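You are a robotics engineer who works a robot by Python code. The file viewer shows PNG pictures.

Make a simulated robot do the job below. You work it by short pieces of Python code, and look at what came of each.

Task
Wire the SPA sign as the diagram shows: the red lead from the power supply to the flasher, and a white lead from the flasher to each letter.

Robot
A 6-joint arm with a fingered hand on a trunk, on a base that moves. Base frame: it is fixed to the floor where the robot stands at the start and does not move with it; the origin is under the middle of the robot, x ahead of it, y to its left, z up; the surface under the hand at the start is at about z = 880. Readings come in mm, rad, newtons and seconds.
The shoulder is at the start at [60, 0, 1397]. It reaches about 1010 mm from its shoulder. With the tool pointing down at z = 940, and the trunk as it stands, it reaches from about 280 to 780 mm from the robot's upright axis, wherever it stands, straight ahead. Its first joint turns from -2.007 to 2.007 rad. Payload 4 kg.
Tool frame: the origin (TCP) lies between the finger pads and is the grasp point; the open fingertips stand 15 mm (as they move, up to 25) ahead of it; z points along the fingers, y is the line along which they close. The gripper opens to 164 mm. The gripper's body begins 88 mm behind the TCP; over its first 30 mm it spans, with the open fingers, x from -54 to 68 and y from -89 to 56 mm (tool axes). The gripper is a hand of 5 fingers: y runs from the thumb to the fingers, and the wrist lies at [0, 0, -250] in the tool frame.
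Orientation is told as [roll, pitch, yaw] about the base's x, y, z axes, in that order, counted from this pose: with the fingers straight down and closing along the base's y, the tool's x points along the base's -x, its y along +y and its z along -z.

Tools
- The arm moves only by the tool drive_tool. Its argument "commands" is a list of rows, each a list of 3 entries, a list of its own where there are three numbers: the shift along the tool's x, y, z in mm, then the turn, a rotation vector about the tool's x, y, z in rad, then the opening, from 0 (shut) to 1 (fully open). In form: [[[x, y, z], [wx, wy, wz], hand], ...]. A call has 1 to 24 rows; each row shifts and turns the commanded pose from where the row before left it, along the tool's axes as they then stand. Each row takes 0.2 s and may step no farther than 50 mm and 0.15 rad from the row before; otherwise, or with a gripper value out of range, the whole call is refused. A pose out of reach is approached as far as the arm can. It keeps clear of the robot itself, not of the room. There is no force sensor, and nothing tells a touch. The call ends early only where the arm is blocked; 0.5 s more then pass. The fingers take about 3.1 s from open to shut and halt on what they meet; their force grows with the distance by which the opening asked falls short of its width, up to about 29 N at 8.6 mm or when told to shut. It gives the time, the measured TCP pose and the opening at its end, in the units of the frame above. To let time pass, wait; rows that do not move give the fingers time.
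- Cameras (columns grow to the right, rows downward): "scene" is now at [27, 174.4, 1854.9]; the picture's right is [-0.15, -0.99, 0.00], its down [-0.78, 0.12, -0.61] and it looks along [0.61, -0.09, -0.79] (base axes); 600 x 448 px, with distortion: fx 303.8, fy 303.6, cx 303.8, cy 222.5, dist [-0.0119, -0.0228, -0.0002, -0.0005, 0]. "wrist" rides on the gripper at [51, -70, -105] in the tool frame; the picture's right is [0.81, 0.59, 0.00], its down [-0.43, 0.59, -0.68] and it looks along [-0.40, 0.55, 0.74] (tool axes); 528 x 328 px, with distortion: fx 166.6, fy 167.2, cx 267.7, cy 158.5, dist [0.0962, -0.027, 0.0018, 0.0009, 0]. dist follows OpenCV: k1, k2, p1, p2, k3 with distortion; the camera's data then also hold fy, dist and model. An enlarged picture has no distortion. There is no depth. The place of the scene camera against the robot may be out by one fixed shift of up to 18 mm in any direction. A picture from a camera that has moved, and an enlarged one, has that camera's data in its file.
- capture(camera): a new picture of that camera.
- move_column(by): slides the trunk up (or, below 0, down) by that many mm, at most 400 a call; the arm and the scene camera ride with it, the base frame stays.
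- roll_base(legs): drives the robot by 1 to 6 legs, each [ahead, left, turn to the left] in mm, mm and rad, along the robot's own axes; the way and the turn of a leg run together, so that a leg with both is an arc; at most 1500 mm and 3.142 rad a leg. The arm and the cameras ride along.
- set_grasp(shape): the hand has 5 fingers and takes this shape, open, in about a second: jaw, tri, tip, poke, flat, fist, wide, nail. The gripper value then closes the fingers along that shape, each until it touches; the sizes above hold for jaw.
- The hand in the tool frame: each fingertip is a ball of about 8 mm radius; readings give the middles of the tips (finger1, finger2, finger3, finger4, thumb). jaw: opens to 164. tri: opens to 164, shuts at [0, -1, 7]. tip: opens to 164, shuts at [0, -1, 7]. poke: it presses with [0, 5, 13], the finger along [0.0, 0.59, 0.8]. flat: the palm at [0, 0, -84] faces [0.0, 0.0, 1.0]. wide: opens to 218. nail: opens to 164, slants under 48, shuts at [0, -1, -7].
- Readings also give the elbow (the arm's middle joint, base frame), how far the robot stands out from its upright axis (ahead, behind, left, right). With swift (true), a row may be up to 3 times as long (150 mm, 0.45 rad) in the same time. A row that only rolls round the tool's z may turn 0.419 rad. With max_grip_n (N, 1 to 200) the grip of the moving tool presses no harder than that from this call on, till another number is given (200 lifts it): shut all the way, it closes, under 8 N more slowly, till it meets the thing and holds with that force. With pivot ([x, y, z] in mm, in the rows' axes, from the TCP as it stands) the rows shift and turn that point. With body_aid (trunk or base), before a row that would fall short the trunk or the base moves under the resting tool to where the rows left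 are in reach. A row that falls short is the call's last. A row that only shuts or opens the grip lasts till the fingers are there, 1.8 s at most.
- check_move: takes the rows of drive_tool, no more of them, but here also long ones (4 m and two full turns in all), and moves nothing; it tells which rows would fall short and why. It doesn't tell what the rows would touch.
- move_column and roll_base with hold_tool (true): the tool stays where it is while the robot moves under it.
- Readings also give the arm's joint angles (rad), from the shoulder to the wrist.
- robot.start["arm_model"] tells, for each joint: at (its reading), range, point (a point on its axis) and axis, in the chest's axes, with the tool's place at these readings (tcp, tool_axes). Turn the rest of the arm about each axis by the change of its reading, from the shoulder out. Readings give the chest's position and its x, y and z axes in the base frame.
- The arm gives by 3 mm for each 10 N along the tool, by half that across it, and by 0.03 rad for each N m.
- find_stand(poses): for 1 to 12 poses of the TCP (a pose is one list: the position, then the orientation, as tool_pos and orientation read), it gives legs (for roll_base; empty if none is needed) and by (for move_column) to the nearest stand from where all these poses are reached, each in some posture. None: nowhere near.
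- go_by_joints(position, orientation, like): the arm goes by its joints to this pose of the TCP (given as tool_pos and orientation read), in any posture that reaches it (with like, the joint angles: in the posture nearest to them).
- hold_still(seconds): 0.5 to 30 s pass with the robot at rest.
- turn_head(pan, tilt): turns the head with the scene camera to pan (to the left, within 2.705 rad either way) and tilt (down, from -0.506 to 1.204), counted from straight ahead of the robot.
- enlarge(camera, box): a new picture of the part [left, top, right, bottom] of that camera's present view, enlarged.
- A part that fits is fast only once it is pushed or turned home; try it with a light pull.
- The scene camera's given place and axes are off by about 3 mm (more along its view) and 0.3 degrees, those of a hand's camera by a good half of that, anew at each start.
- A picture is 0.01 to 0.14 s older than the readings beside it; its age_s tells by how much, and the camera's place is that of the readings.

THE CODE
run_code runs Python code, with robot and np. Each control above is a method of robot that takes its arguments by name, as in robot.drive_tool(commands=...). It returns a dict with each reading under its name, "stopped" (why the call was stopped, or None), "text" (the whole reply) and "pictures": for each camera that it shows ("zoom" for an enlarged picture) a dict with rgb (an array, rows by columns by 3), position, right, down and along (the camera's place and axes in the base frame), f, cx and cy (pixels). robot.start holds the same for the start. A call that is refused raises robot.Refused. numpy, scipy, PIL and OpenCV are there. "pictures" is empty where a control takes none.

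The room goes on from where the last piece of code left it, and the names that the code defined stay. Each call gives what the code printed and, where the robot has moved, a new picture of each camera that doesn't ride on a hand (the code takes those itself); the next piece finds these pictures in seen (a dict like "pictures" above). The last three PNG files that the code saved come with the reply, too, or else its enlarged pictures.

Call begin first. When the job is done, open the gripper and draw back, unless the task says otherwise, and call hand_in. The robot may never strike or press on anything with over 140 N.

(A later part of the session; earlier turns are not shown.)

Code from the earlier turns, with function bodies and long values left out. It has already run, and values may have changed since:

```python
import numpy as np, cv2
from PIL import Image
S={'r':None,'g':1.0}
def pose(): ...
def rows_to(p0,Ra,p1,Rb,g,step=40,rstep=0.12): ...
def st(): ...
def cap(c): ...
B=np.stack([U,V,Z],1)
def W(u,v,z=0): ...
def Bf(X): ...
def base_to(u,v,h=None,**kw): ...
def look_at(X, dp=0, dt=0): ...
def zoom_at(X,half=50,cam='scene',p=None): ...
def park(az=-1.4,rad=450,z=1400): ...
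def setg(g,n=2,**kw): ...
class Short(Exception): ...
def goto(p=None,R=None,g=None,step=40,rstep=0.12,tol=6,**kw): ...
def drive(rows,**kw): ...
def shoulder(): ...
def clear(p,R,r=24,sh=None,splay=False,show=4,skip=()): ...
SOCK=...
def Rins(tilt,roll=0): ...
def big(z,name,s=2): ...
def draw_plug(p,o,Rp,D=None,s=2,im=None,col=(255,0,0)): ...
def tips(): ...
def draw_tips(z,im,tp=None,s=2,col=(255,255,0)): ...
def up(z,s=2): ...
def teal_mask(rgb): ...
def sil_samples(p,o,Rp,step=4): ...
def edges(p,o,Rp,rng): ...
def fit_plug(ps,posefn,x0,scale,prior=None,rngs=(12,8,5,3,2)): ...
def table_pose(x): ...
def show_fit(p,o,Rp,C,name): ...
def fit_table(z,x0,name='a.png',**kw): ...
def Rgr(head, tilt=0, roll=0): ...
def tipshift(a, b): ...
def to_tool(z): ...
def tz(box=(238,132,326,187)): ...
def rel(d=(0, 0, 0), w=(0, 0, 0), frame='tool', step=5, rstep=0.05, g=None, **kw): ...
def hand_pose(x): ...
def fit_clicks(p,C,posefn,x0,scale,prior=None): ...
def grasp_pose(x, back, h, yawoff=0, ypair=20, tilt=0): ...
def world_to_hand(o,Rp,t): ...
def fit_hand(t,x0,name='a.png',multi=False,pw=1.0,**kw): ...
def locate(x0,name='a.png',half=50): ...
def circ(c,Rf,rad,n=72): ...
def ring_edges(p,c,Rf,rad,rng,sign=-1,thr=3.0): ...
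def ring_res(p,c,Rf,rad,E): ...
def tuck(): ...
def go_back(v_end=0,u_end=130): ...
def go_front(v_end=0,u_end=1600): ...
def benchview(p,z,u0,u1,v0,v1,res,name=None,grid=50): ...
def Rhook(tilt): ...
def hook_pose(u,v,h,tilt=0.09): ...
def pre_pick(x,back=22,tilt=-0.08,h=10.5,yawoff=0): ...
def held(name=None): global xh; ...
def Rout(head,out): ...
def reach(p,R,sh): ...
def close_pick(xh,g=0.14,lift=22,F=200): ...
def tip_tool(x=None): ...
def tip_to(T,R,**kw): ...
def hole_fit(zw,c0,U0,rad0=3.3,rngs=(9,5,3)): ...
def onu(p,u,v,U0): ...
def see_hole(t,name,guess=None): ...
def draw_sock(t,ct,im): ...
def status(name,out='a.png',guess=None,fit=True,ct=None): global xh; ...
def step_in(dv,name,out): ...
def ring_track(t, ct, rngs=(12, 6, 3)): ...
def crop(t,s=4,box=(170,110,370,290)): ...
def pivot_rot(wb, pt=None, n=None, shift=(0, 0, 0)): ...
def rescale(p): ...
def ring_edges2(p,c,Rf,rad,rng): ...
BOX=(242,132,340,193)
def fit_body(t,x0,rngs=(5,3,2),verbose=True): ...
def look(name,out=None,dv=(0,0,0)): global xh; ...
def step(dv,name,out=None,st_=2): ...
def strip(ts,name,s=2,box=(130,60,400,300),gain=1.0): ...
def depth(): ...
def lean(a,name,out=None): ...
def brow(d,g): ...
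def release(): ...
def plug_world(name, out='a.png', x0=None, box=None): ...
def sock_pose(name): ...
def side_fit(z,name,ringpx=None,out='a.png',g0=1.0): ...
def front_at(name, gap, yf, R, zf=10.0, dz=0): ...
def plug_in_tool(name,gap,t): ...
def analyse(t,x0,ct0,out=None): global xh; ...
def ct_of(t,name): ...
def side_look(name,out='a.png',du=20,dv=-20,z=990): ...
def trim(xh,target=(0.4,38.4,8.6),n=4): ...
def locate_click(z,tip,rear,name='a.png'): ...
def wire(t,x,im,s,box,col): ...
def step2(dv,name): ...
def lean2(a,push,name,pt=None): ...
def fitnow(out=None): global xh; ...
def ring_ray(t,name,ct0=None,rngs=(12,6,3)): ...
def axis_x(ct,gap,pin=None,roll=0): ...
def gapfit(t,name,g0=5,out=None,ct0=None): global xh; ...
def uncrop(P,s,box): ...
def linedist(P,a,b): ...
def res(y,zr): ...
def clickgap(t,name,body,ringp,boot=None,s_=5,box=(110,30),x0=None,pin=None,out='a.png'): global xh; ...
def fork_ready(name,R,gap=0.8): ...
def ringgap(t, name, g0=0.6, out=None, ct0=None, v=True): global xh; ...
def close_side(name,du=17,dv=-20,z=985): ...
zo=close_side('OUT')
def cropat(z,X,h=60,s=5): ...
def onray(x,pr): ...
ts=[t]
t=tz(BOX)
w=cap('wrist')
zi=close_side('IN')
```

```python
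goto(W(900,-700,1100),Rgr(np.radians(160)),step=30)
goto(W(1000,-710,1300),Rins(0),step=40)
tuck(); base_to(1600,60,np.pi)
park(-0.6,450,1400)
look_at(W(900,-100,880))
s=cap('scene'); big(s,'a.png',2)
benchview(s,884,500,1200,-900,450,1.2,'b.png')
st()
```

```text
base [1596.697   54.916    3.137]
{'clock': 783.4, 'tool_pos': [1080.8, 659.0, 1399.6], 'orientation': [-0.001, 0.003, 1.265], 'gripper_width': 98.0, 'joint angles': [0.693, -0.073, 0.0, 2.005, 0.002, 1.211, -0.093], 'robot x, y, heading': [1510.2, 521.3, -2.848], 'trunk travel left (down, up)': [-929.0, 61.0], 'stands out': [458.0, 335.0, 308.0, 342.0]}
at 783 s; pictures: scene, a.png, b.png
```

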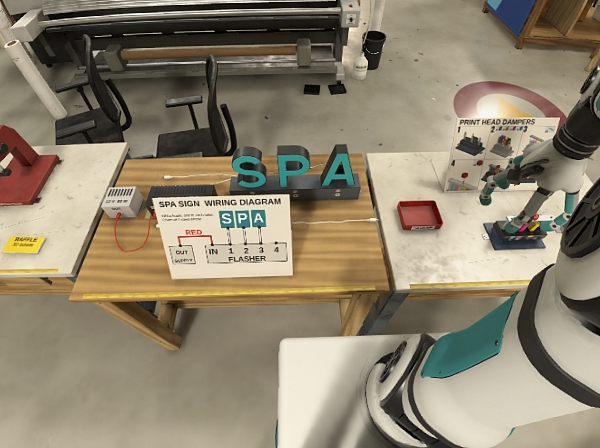

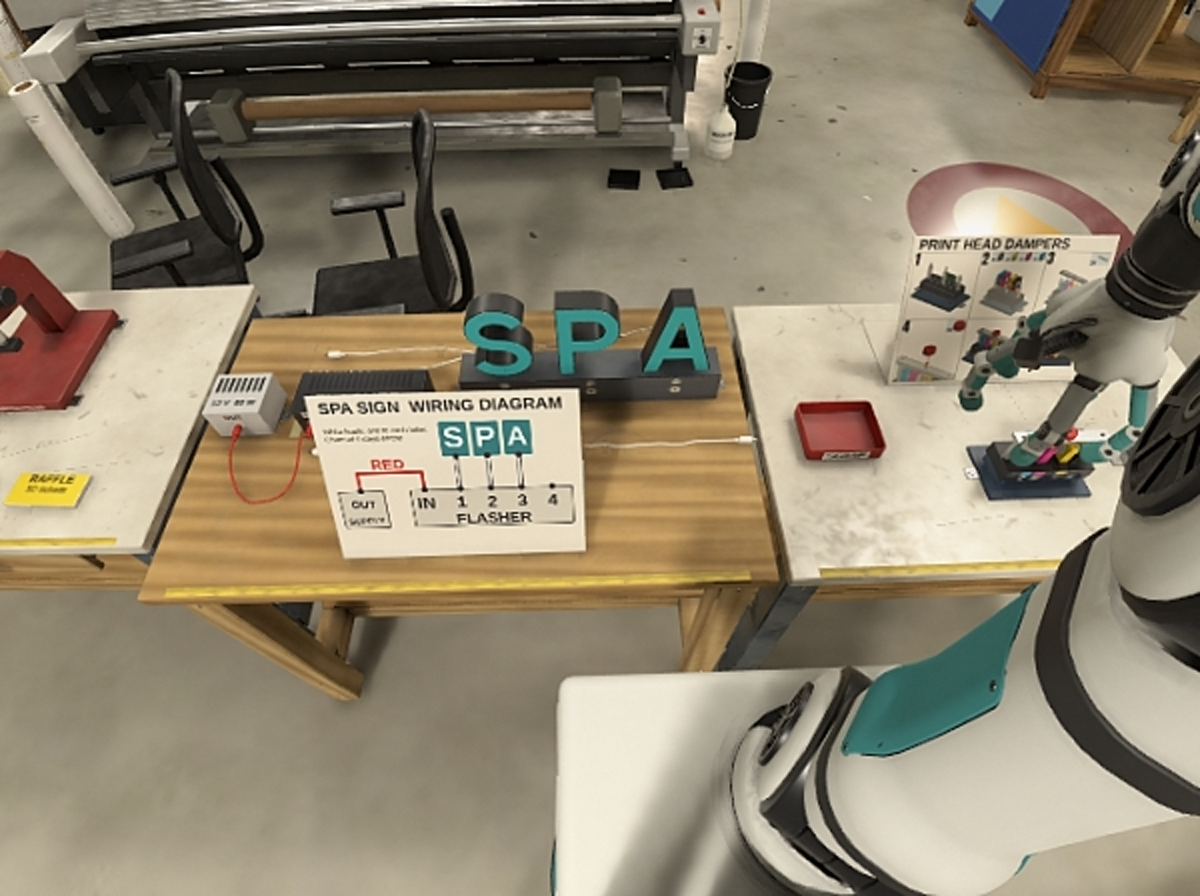

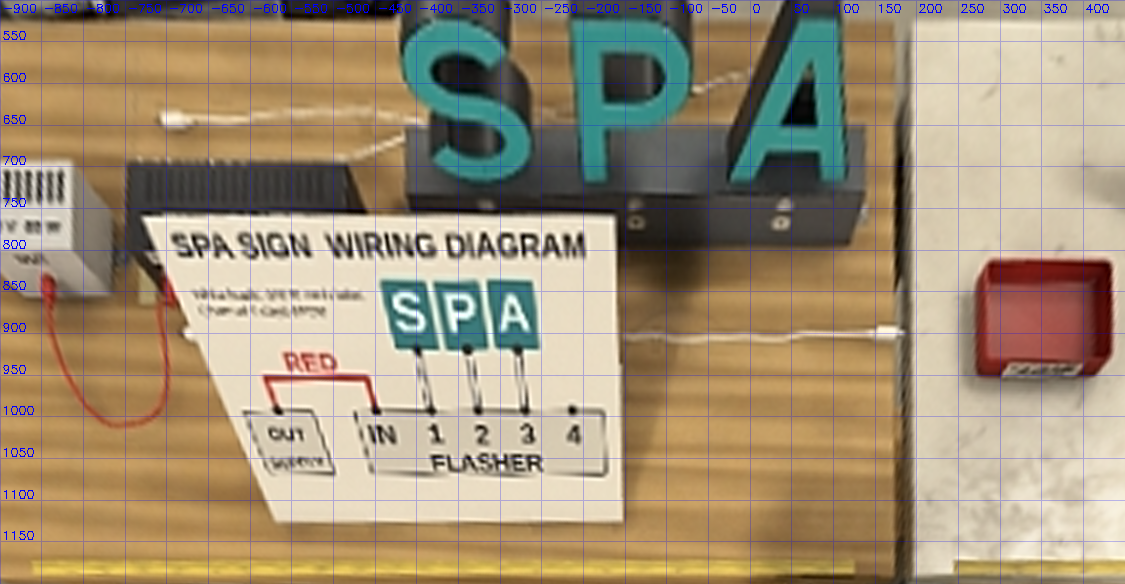

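```python
setg(0.27,max_grip_n=200)
x0=np.array([896.5,184,1.54])
p,R=grasp_pose(x0,19,70,tilt=-0.1)
goto(p+[0,0,200],R); goto(p,R,step=30)
x=locate(x0,'a.png'); w=cap('wrist'); big(w,'b.png',2); st()
```

```text
plug [896.189 185.377   1.545] 0.78 (81, 0.23543363156483968)
{'clock': 790.7, 'tool_pos': [811.1, 402.7, 959.4], 'orientation': [-0.096, -0.002, 0.266], 'gripper_width': 44.4, 'joint angles': [0.178, 1.243, 0.0, 1.141, 0.138, 0.777, 1.325], 'robot x, y, heading': [1510.3, 521.3, -2.848], 'trunk travel left (down, up)': [-929.0, 61.0], 'stands out': [781.0, 335.0, 308.0, 315.0]}
at 791 s; pictures: scene, a.png, b.png
```

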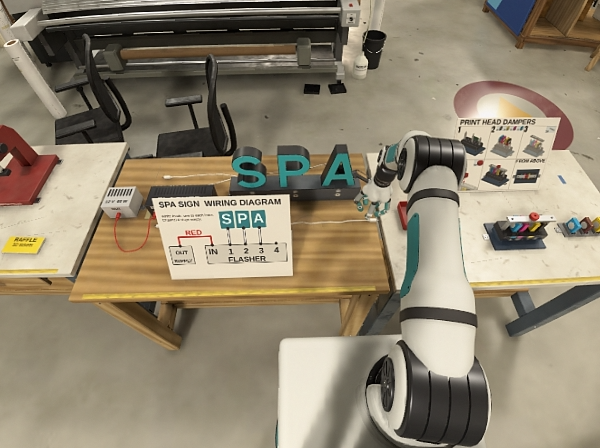

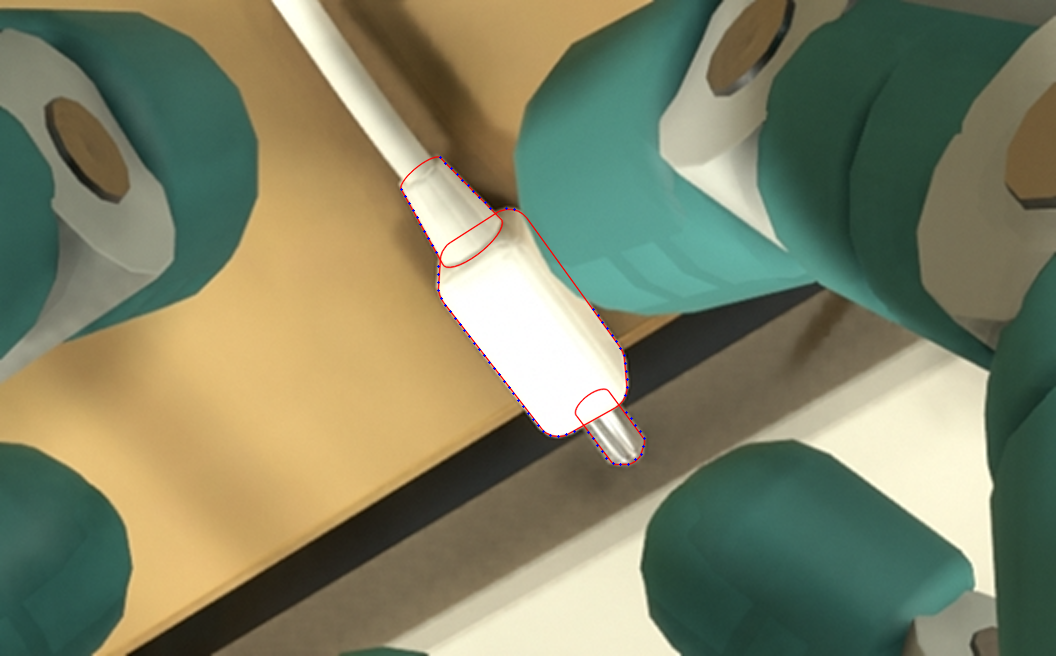

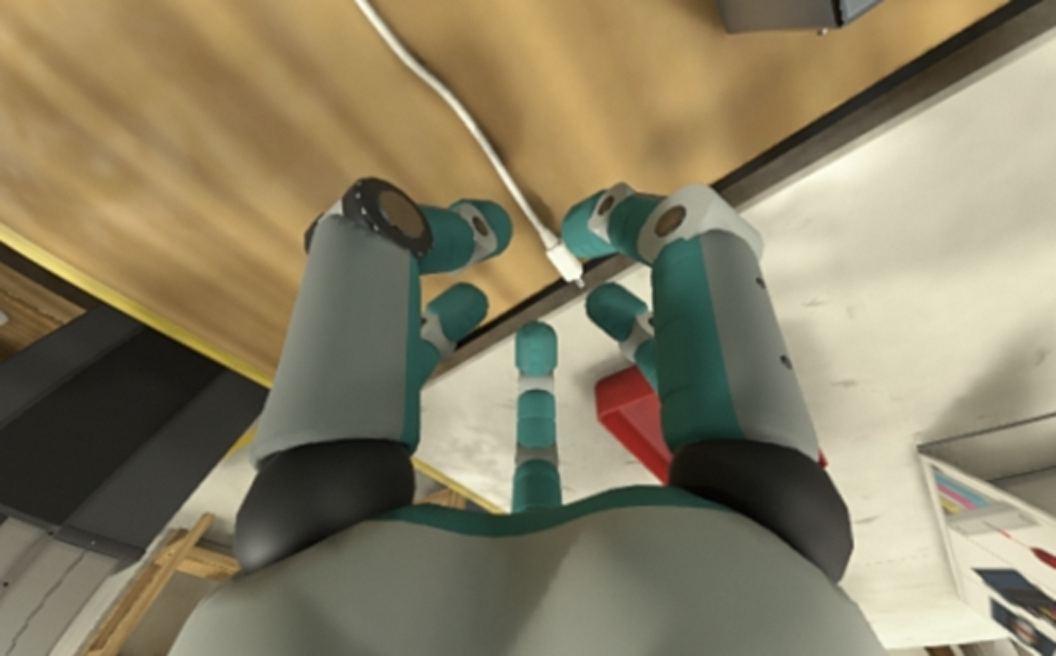

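```python
PINCH=np.array([0.6,18,10.5])
xt,xh=pre_pick(x,back=19,tilt=-0.1,h=11)
xh=trim(xh,(0.4,38.4,8.6))
t=tz(); xh=fit_hand(t,xh,'a.png',pw=0.05)
```

```text
clear [('letters', 'cam', 41.5), ('sign', 'f1', 45.3), ('card', 'fore', 259.8), ('flasher', 'cam', 517.6)]
plug [896.741 184.069   1.537] 0.81 (92, 0.24547611294171418)
in hand [-0.032 41.925 23.305 -0.005 -0.12   0.029] tip [ 0.011 51.08  22.201] 103 (115, 0.20197173681138636)
rel [-0.272 42.122 23.722  0.003 -0.107  0.   ] (112, 0.24950099256276226)
w 44.4 tips [[27.9, -8.7, 8.0], [18.0, 23.9, 6.3], [-18.1, 23.7, 7.0], [-29.0, -8.3, 7.3], [-0.1, -30.3, 6.8]] tcp [896.2 145.7 900.9]
in hand [ 0.991 39.508  9.12  -0.005 -0.108  0.027] tip [ 1.036 48.676  8.13 ] 117 (130, 0.19233366881195238)
in hand [-0.243 37.847  9.269 -0.005 -0.107  0.021] tip [-0.198 47.016  8.284] 127 (139, 0.18848540806803066)
w 44.4 tips [[27.9, -8.7, 8.0], [18.0, 23.9, 6.3], [-18.1, 23.7, 7.0], [-29.0, -8.3, 7.3], [-0.1, -30.3, 6.8]] tcp [895.5 147.8 900.4]
in hand [-0.245 37.857  9.277 -0.005 -0.108  0.021] tip [-0.196 47.025  8.285] 127 (139, 0.19665173760915144)
at 795 s; pictures: scene, a.png
```

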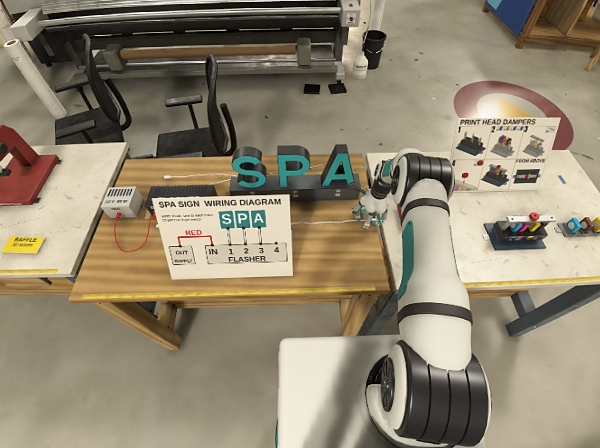

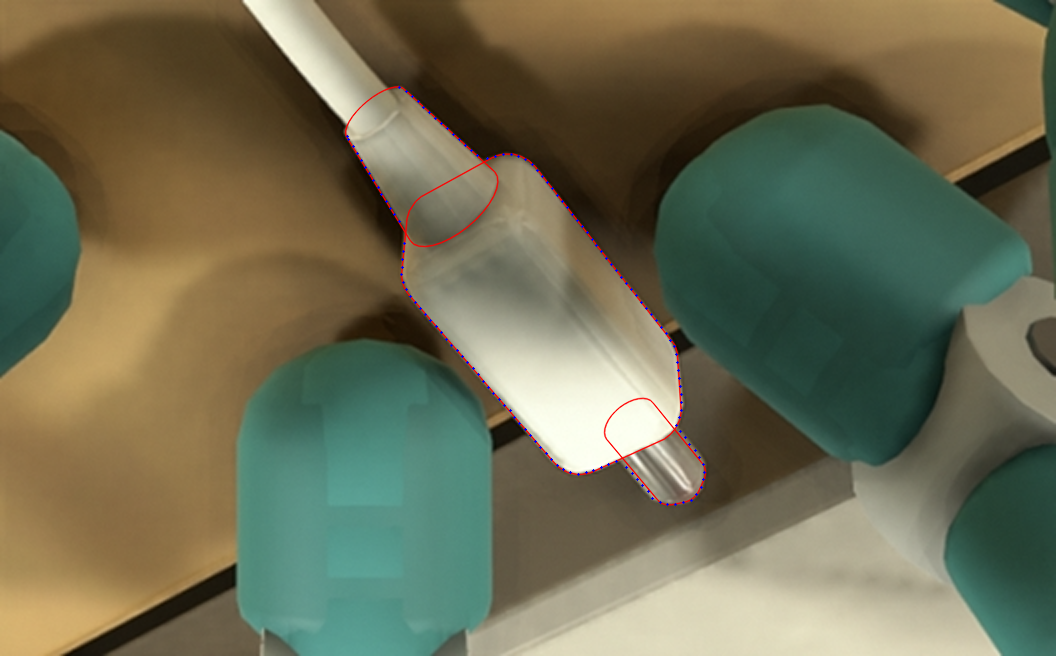

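```python
xh=close_pick(xh,g=0.12,F=8)
```

```text
w 19.0 tips [[16.2, -5.3, 6.5], [12.6, 13.8, 6.4], [-12.3, 14.2, 6.9], [-16.2, -6.4, 6.3], [0.1, -16.9, 5.6]] tcp [895.3 147.4 900.3]
in hand [ 1.077 33.346  9.589 -0.008 -0.109  0.022] tip [ 1.147 42.513  8.587] 74 (87, 0.05329998352169178)
w 20.0 tips [[17.0, -5.3, 6.6], [12.2, 14.8, 6.4], [-11.1, 15.1, 7.4], [-15.7, -6.2, 7.7], [-0.4, -18.3, 5.6]] tcp [893.5 147.6 923. ]
in hand [ 0.631 34.985 10.171 -0.029 -0.141 -0.032] tip [ 0.895 44.112  8.877] 74 (84, 0.23517630283406304)
at 798 s; pictures: scene, b.png, c.png
```

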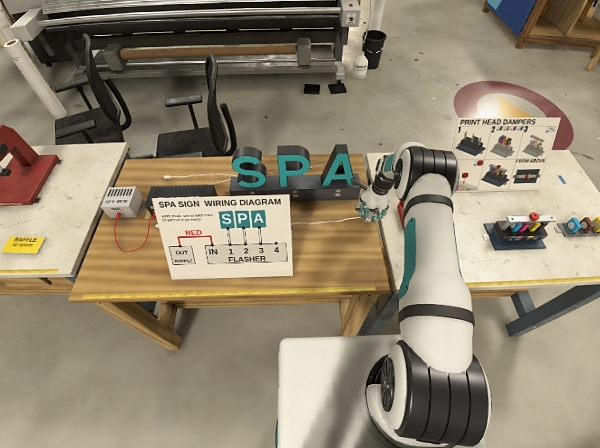

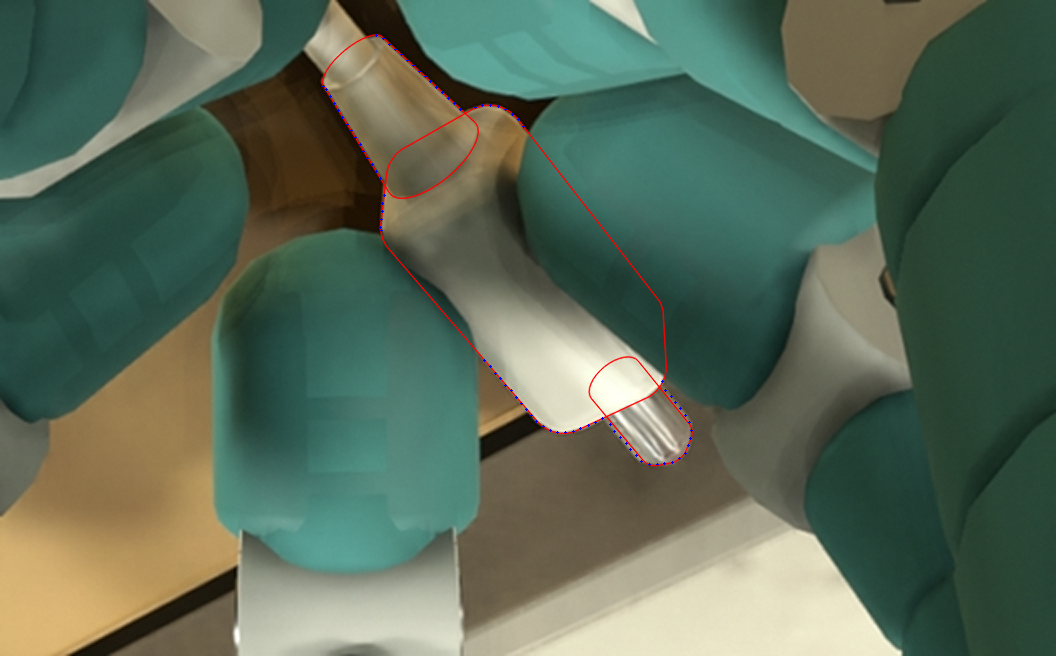

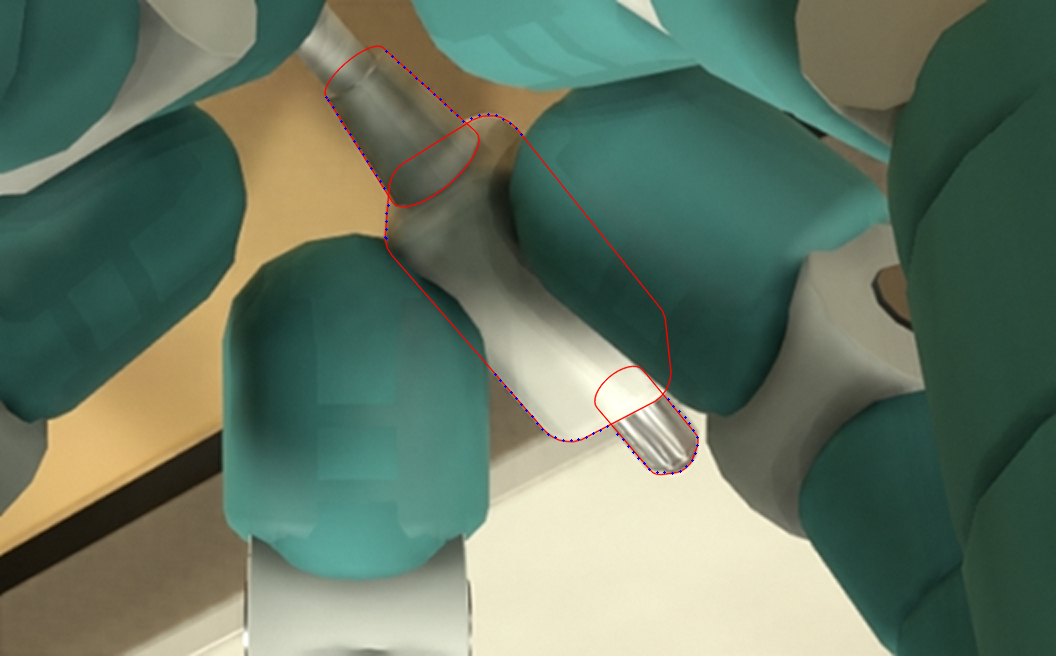

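```python
for u,v in [(882,-380),(882,-330),(880,-280),(880,-230),(878,-180),(875,-130),(870,-80)]:
    p,R=grasp_pose([u,v,-np.pi/2],19,11,tilt=-0.1)
    print(u,v,clear(Bf(p),R,31,np.array([1540,v+100,1400.]),skip=('table',)))
```

```text
882 -380 [('foot', 'f1', 11.7), ('card', 'fore', 17.1), ('sign', 'f4', 31.9), ('letters', 'f4', 40.0)]
882 -330 [('foot', 'f1', 11.7), ('card', 'fore', 17.1), ('sign', 'f4', 31.9), ('letters', 'f4', 40.0)]
880 -280 [('foot', 'f1', 13.0), ('card', 'f1', 16.7), ('sign', 'f4', 29.9), ('letters', 'f4', 38.1)]
880 -230 [('foot', 'f1', 13.0), ('card', 'fore', 17.8), ('sign', 'f4', 29.9), ('letters', 'f4', 38.1)]
878 -180 [('foot', 'f1', 17.1), ('card', 'fore', 18.5), ('sign', 'f4', 27.9), ('letters', 'f4', 36.1)]
875 -130 [('sign', 'f4', 24.9), ('card', 'fore', 27.0), ('foot', 'f2', 27.3), ('letters', 'f4', 33.2)]
870 -80 [('sign', 'f4', 19.9), ('letters', 'f4', 28.4), ('card', 'fore', 59.3), ('foot', 'f2', 62.6)]
at 798 s; pictures: none, as the robot has not moved
```

```python
look_at(W(900,50,1000))
def path(pts,head,step=30):
    p0,Ra=pose(); rows=[]
    for (u,v,z,tl,*hd) in pts:
        pn=W(u,v,z); Rn=Rgr(hd[0] if hd else head,tl); rows+=rows_to(p0,Ra,pn,Rn,S['g'],step,0.1); p0,Ra=pn,Rn
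    r=drive(rows); e=np.linalg.norm(pose()[0]-p0)
    if e>6 or r.get('stopped'): raise Short(f'short {e:.1f} '+r['text'])
    return r
path([(896,165,1000,0.05),(894,200,1150,0.3),(892,240,1290,0.5)],1.54,step=25)
xh=held('b.png'); tips()
s=cap('scene'); big(s,'a.png',2)
```

```text
in hand [ 0.742 34.752  9.758 -0.025 -0.138  0.006] tip [ 0.968 43.883  8.492] 75 (78, 0.21875019329328996)
w 20.4 tips [[17.0, -5.3, 6.6], [10.9, 13.9, 6.9], [-11.5, 14.8, 5.4], [-15.7, -6.2, 7.7], [-0.4, -18.3, 5.6]] tcp [ 891.4  239.6 1289.2]
at 804 s; pictures: scene, b.png, a.png
```

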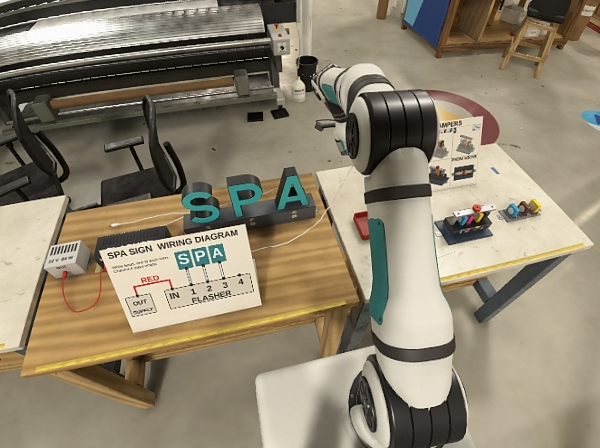

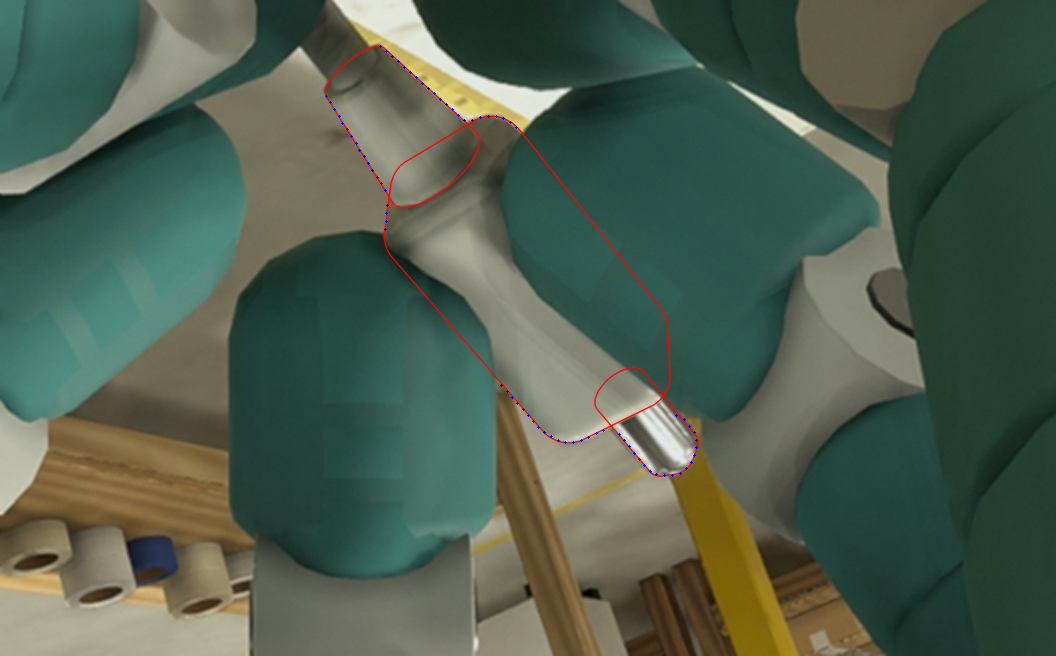

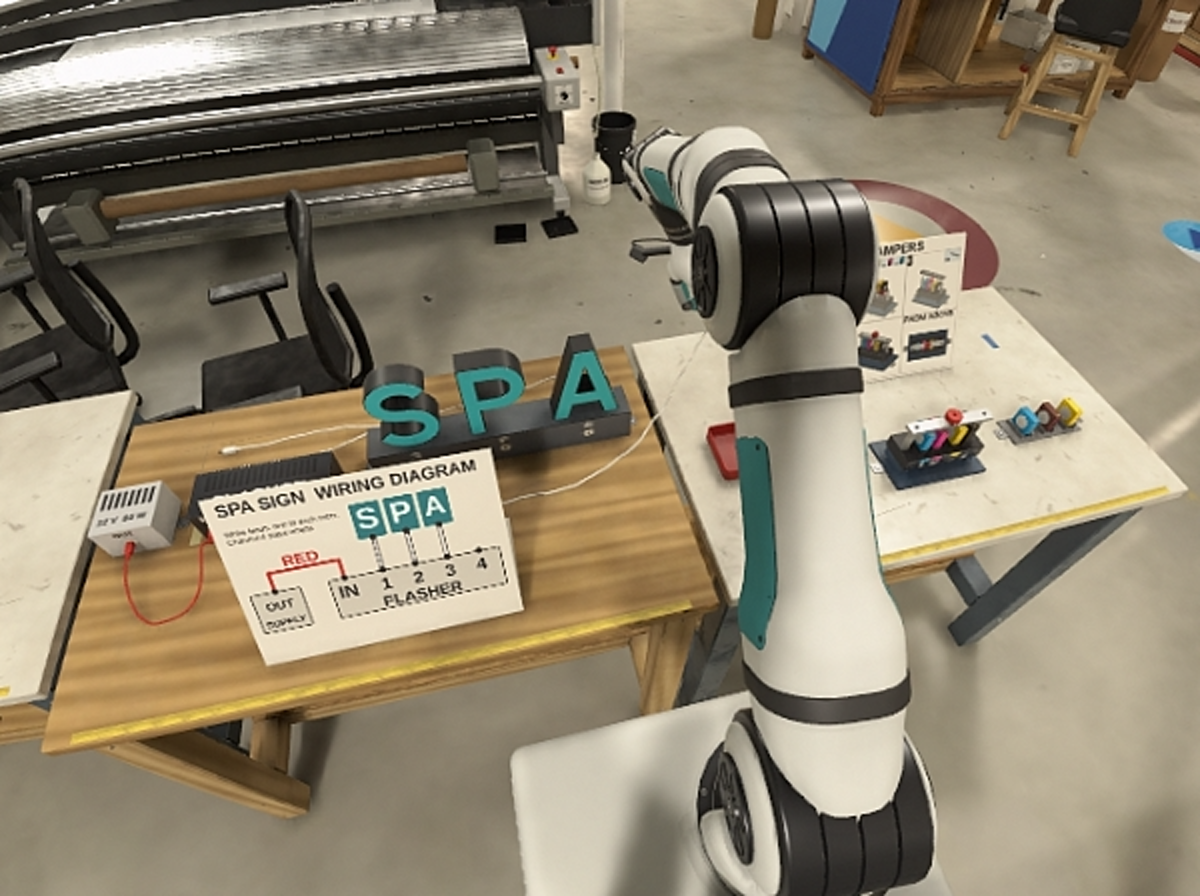

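```python
path([(890,330,1410,0.55)],1.54,step=25)
s=cap('scene'); z=zoom_at(W(890,-100,900),90,'scene',s); big(z,'a.png',2); xh=held(None)
benchview(z,886,750,1050,-300,150,0.5,'b.png')
```

```text
in hand [ 0.319 34.869 10.    -0.01  -0.152 -0.026] tip [ 0.407 43.983  8.6  ] 74 (77, 0.1633030061356548)
at 806 s; pictures: scene, a.png, b.png
```

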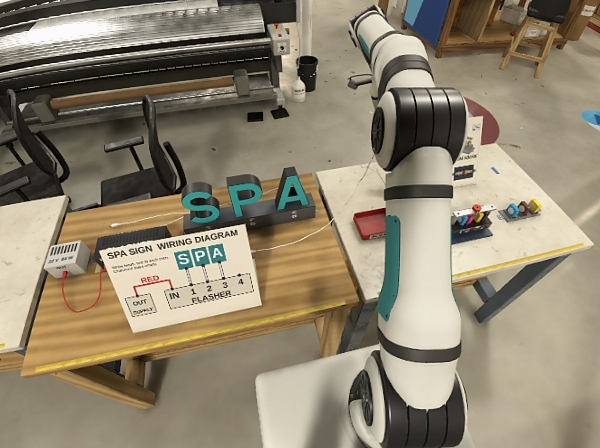

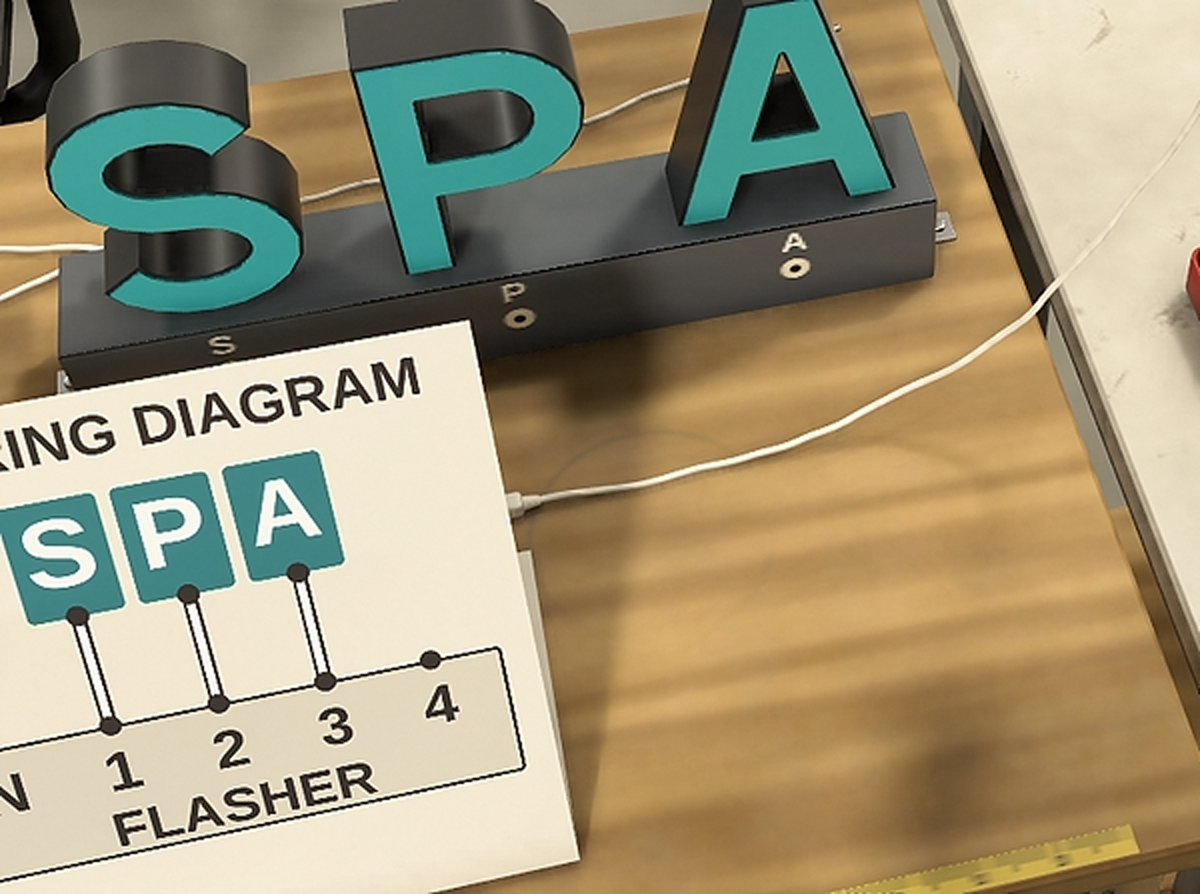

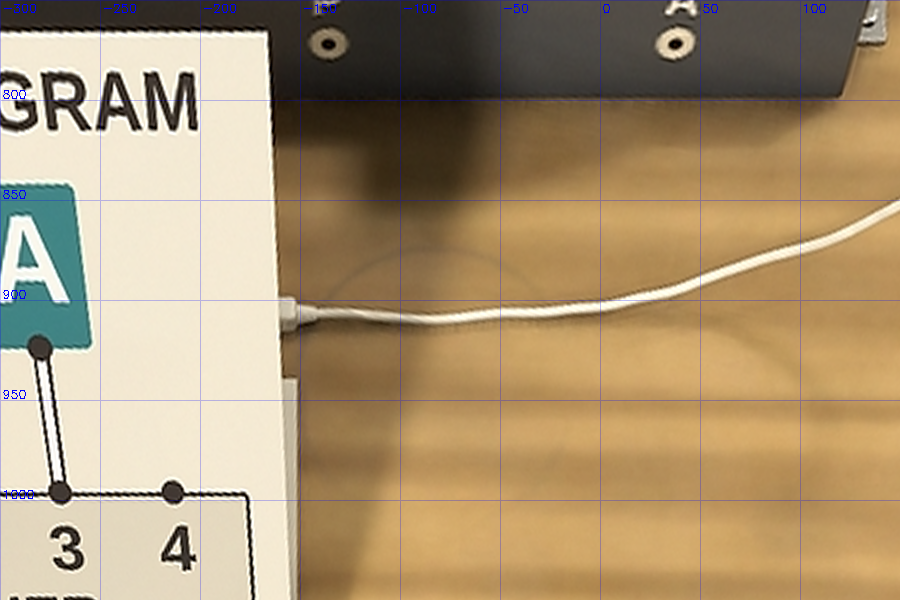

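```python
path([(888,395,1418,0.55)],1.54,step=15)
s=cap('scene'); z=zoom_at(W(890,-50,900),90,'scene',s); big(z,'a.png',2)
benchview(z,886,750,1050,-250,200,0.5,'b.png')
```

```text
at 809 s; pictures: scene, a.png, b.png
```

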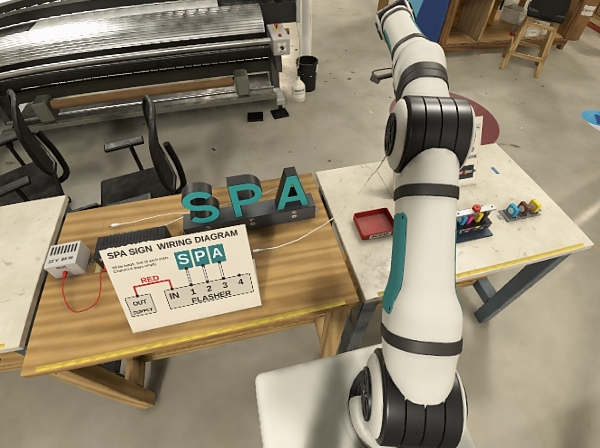

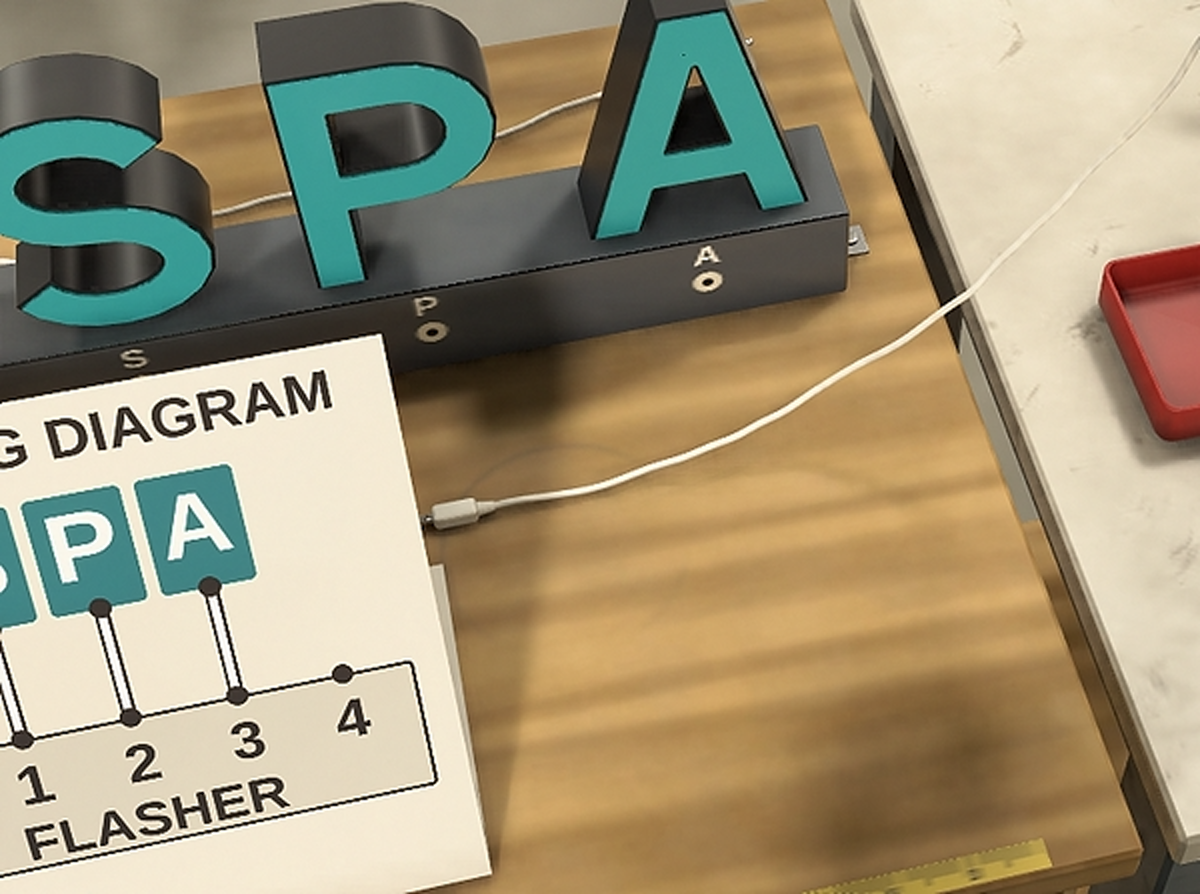

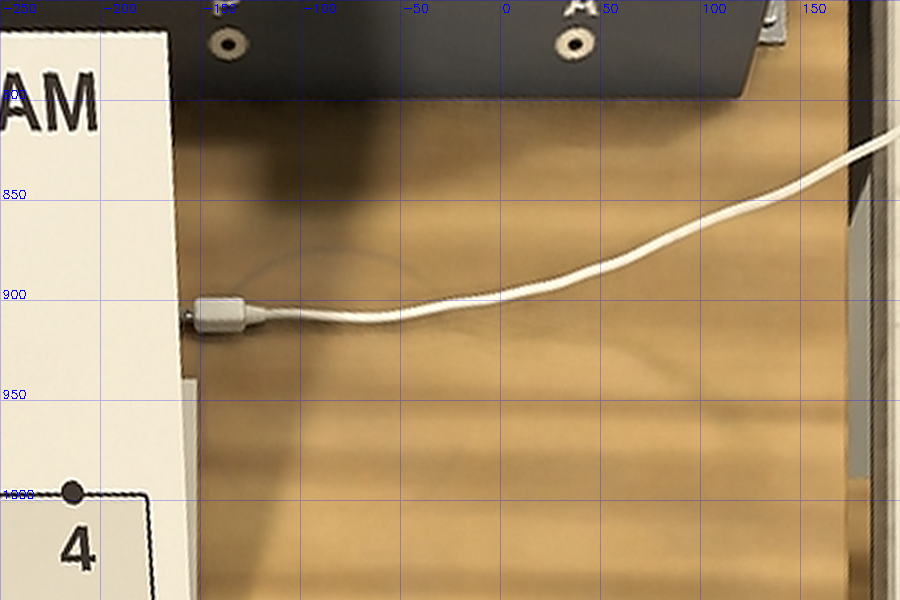

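```python
path([(886,450,1440,0.55)],1.54,step=15)
s=cap('scene'); z=zoom_at(W(890,-50,900),90,'scene',s)
benchview(z,886,750,1050,-250,200,0.5,'b.png'); xh=held(None); st()
```

```text
Traceback (most recent call last):
  File "code132", line 1, in <module>
    path([(886,450,1440,0.55)],1.54,step=15)
    ~~~~^^^^^^^^^^^^^^^^^^^^^^^^^^^^^^^^^^^^
  File "code129", line 7, in path
    if e>6 or r.get('stopped'): raise Short(f'short {e:.1f} '+r['text'])
                                ^^^^^^^^^^^^^^^^^^^^^^^^^^^^^^^^^^^^^^^^
Short: short 8.2 clock: 810.0
tool_pos: [718.9, 684.9, 1435.4]
orientation: [0.551, 0.004, 0.268]
gripper_width: 20.0
shape: jaw
fingertips: [[17.0, -5.3, 6.6], [11.4, 15.2, 7.1], [-10.8, 12.9, 6.7], [-15.7, -6.2, 7.7], [-0.4, -18.3, 5.6]]
joint angles: [0.375, 0.878, 0.0, 0.654, -0.518, 1.419, 1.255]
elbow: [1158.8, 528.1, 1597.2]
out of reach, approached as far as the arm can: row 4 (row 4: joint 5 at its end (1 is at the shoulder); short by 8.0 mm and 0.017 rad)
joints allow a turn about the tool's z of: [1.745, -4.189]
trunk travel left (down, up): [-929.0, 61.0]
robot x, y, heading: [1510.3, 521.3, -2.848]
stands out: [788.0, 335.0, 308.0, 422.0]
chest position: [1509.4, 519.7, 1400.1]
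chest axes: [[-0.9566, -0.2915, -0.0022], [0.2915, -0.9566, 0.0002], [-0.0022, -0.0004, 1.0]]
head pan, tilt: [-0.232, 0.895]
at 810 s; pictures: scene
```

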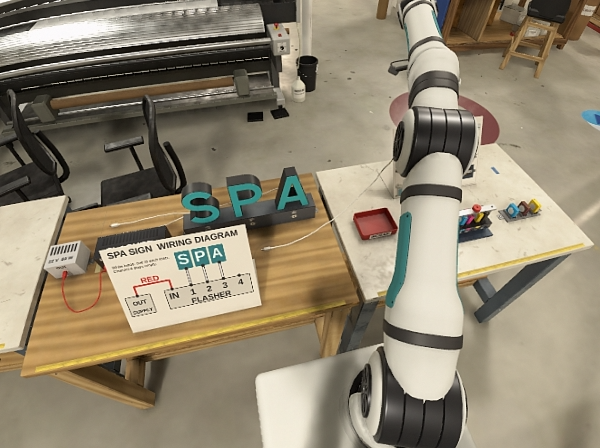

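```python
path([(900,400,1432,0.45,1.6),(980,250,1435,0.2,1.9),(1060,70,1440,0.0,2.3),(1110,20,1390,0,2.5),(1145,55,1330,0,2.7)],0,step=22)
s=cap('scene'); big(s,'a.png',2)
```

```text
at 819 s; pictures: scene, a.png
```

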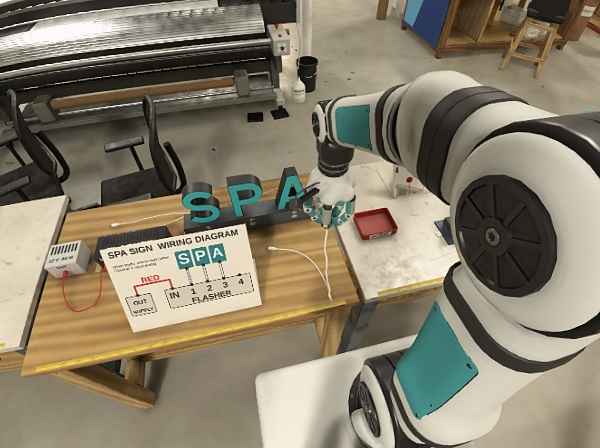

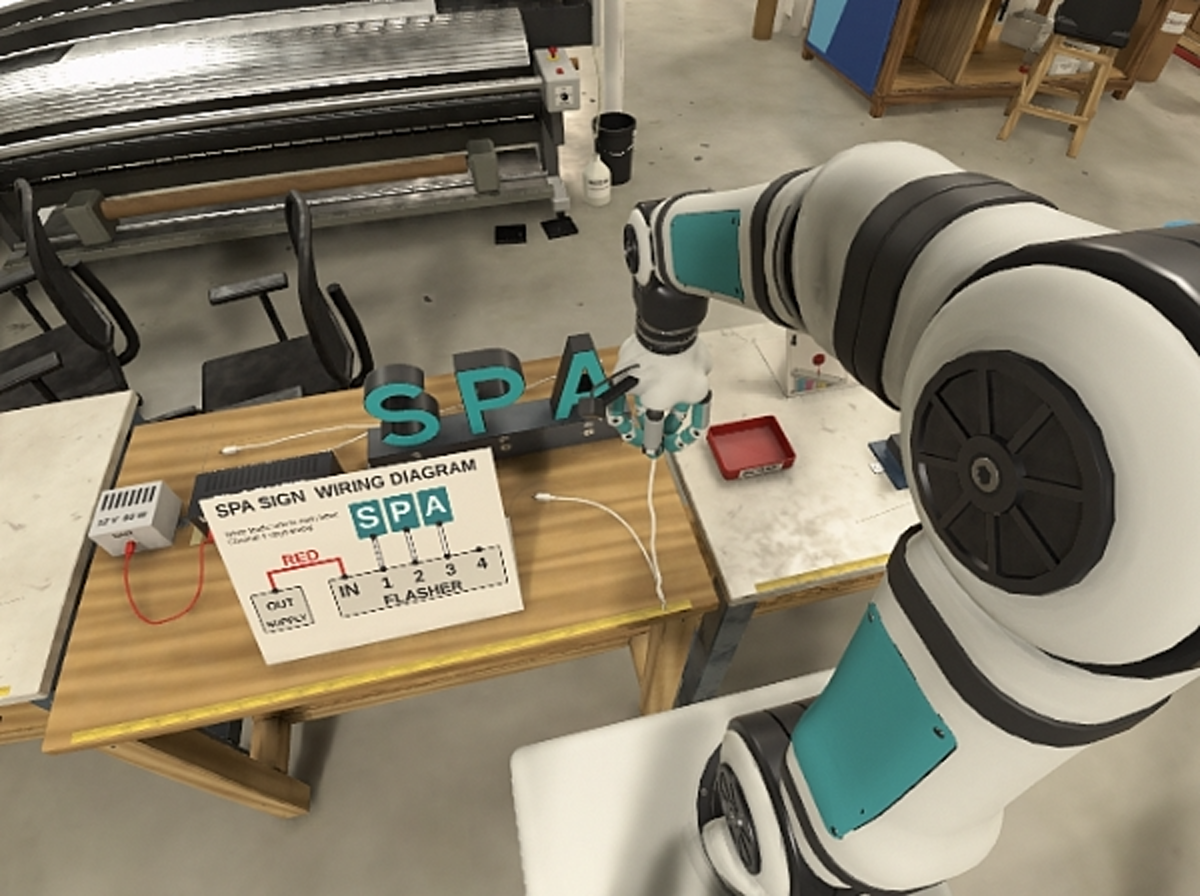

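```python
path([(1085,130,1295,0,2.85),(1000,150,1230,0,3.0),(920,120,1140,0,np.pi)],0,step=18)
s=cap('scene'); big(s,'a.png',2)
```

```text
at 823 s; pictures: scene, a.png
```

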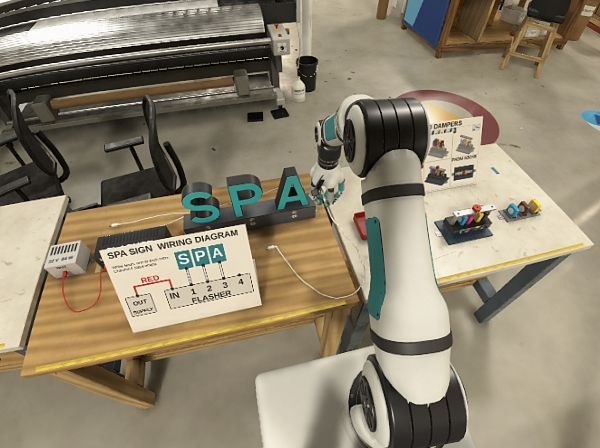

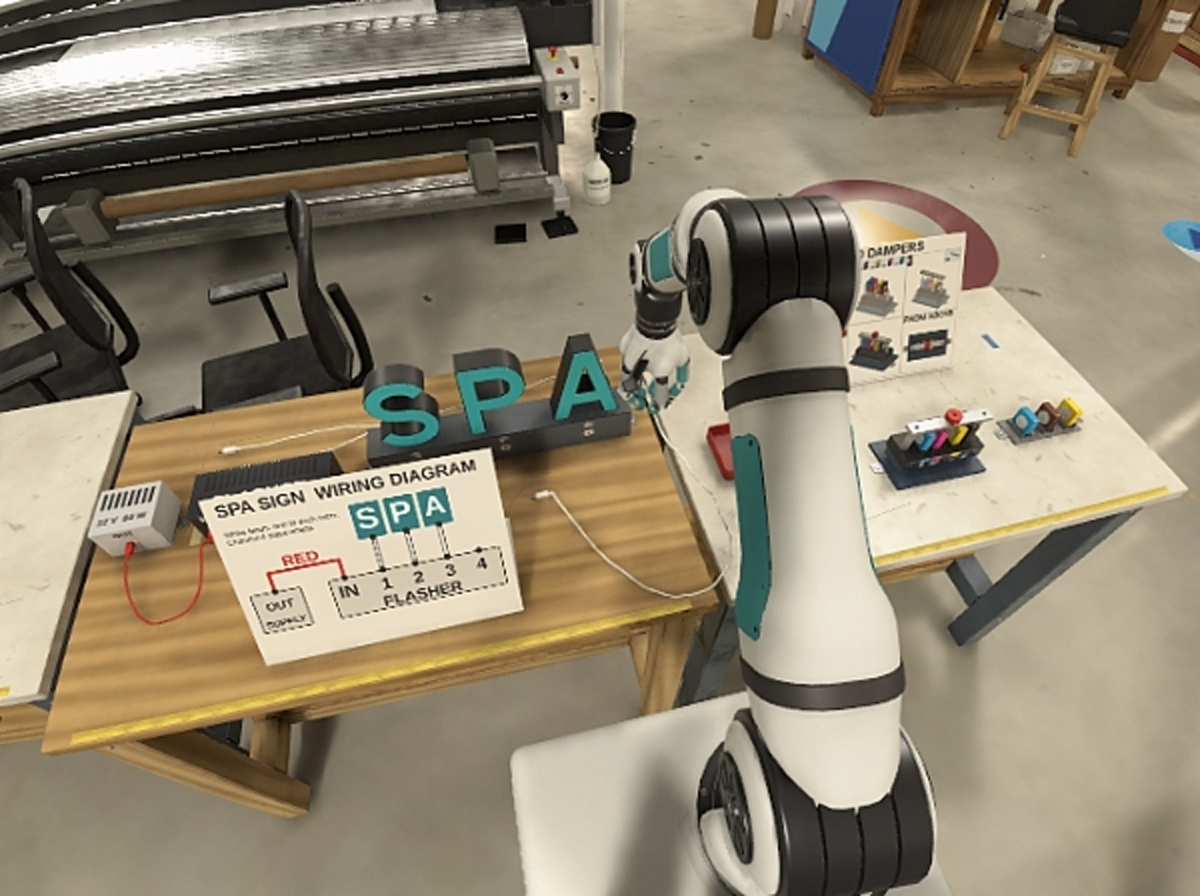

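```python
xh=held(None)
for tl in (0.1,0.2,0.3,0.4):
    R=Rins(tl); p=W(*(np.array(SOCK['A'])+[-2,0,0]))-R@tip_tool(); p2=W(*(np.array(SOCK['A'])))-R@np.array([0,35,11+20*tl])
    print(tl,Bf(p).round(1),clear(Bf(p),R,19,shoulder())[:3],'| flush',clear(Bf(p2),R,19,shoulder())[:2],reach(Bf(p2),R,shoulder()))
R=Rins(0.15)
path([(880,60,1020,0.1)],np.pi,step=18)
T=np.array(SOCK['A'])+[25,0,0]
p=W(*T)-R@tip_tool(); goto(p+[0,0,15],R,step=15); goto(p,R,step=5)
t=tz(BOX); xh=fit_hand(t,xh,None,pw=0.3,rngs=(6,4,2))
Image.fromarray(draw_sock(t,ct_of(t,'A'),draw_plug(t,*hand_pose(xh),col=(0,0,255)))).save('b.png')
s=cap('scene'); big(s,'a.png',2)
```

```text
in hand [ 0.217 36.019 10.605 -0.024 -0.185 -0.042] tip [ 0.431 45.08   8.908] 59 (68, 0.1417317149905106)
0.1 [828.2  40.9 918.4] [('sign', 'f2', -0.6), ('letters', 'f2', 4.2), ('table', 'th', 21.0)] | flush [('sign', 'f2', -6.4), ('letters', 'f2', -3.4)] (727, 'j6', 0.77)
0.2 [828.5  40.9 913.8] [('sign', 'f2', 3.1), ('letters', 'f2', 8.8), ('table', 'th', 14.6)] | flush [('sign', 'f2', -1.9), ('letters', 'f2', 2.1)] (704, 'j6', 0.57)
0.3 [828.2  40.9 909.2] [('sign', 'f2', 6.9), ('table', 'th', 8.4), ('letters', 'f2', 13.2)] | flush [('sign', 'f2', 2.7), ('letters', 'f2', 7.9)] (683, 'j6', 0.39)
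0.4 [827.5  40.9 904.6] [('table', 'th', 2.3), ('sign', 'f2', 10.4), ('letters', 'f2', 17.4)] | flush [('sign', 'f2', 7.2), ('letters', 'f2', 14.0)] (664, 'j6', 0.21)
in hand [ 1.61  34.158  8.532 -0.016 -0.103  0.124] tip [ 1.753 43.33   7.586] 56 (64, 0.19121550543959073)
at 829 s; pictures: scene, b.png, a.png
```

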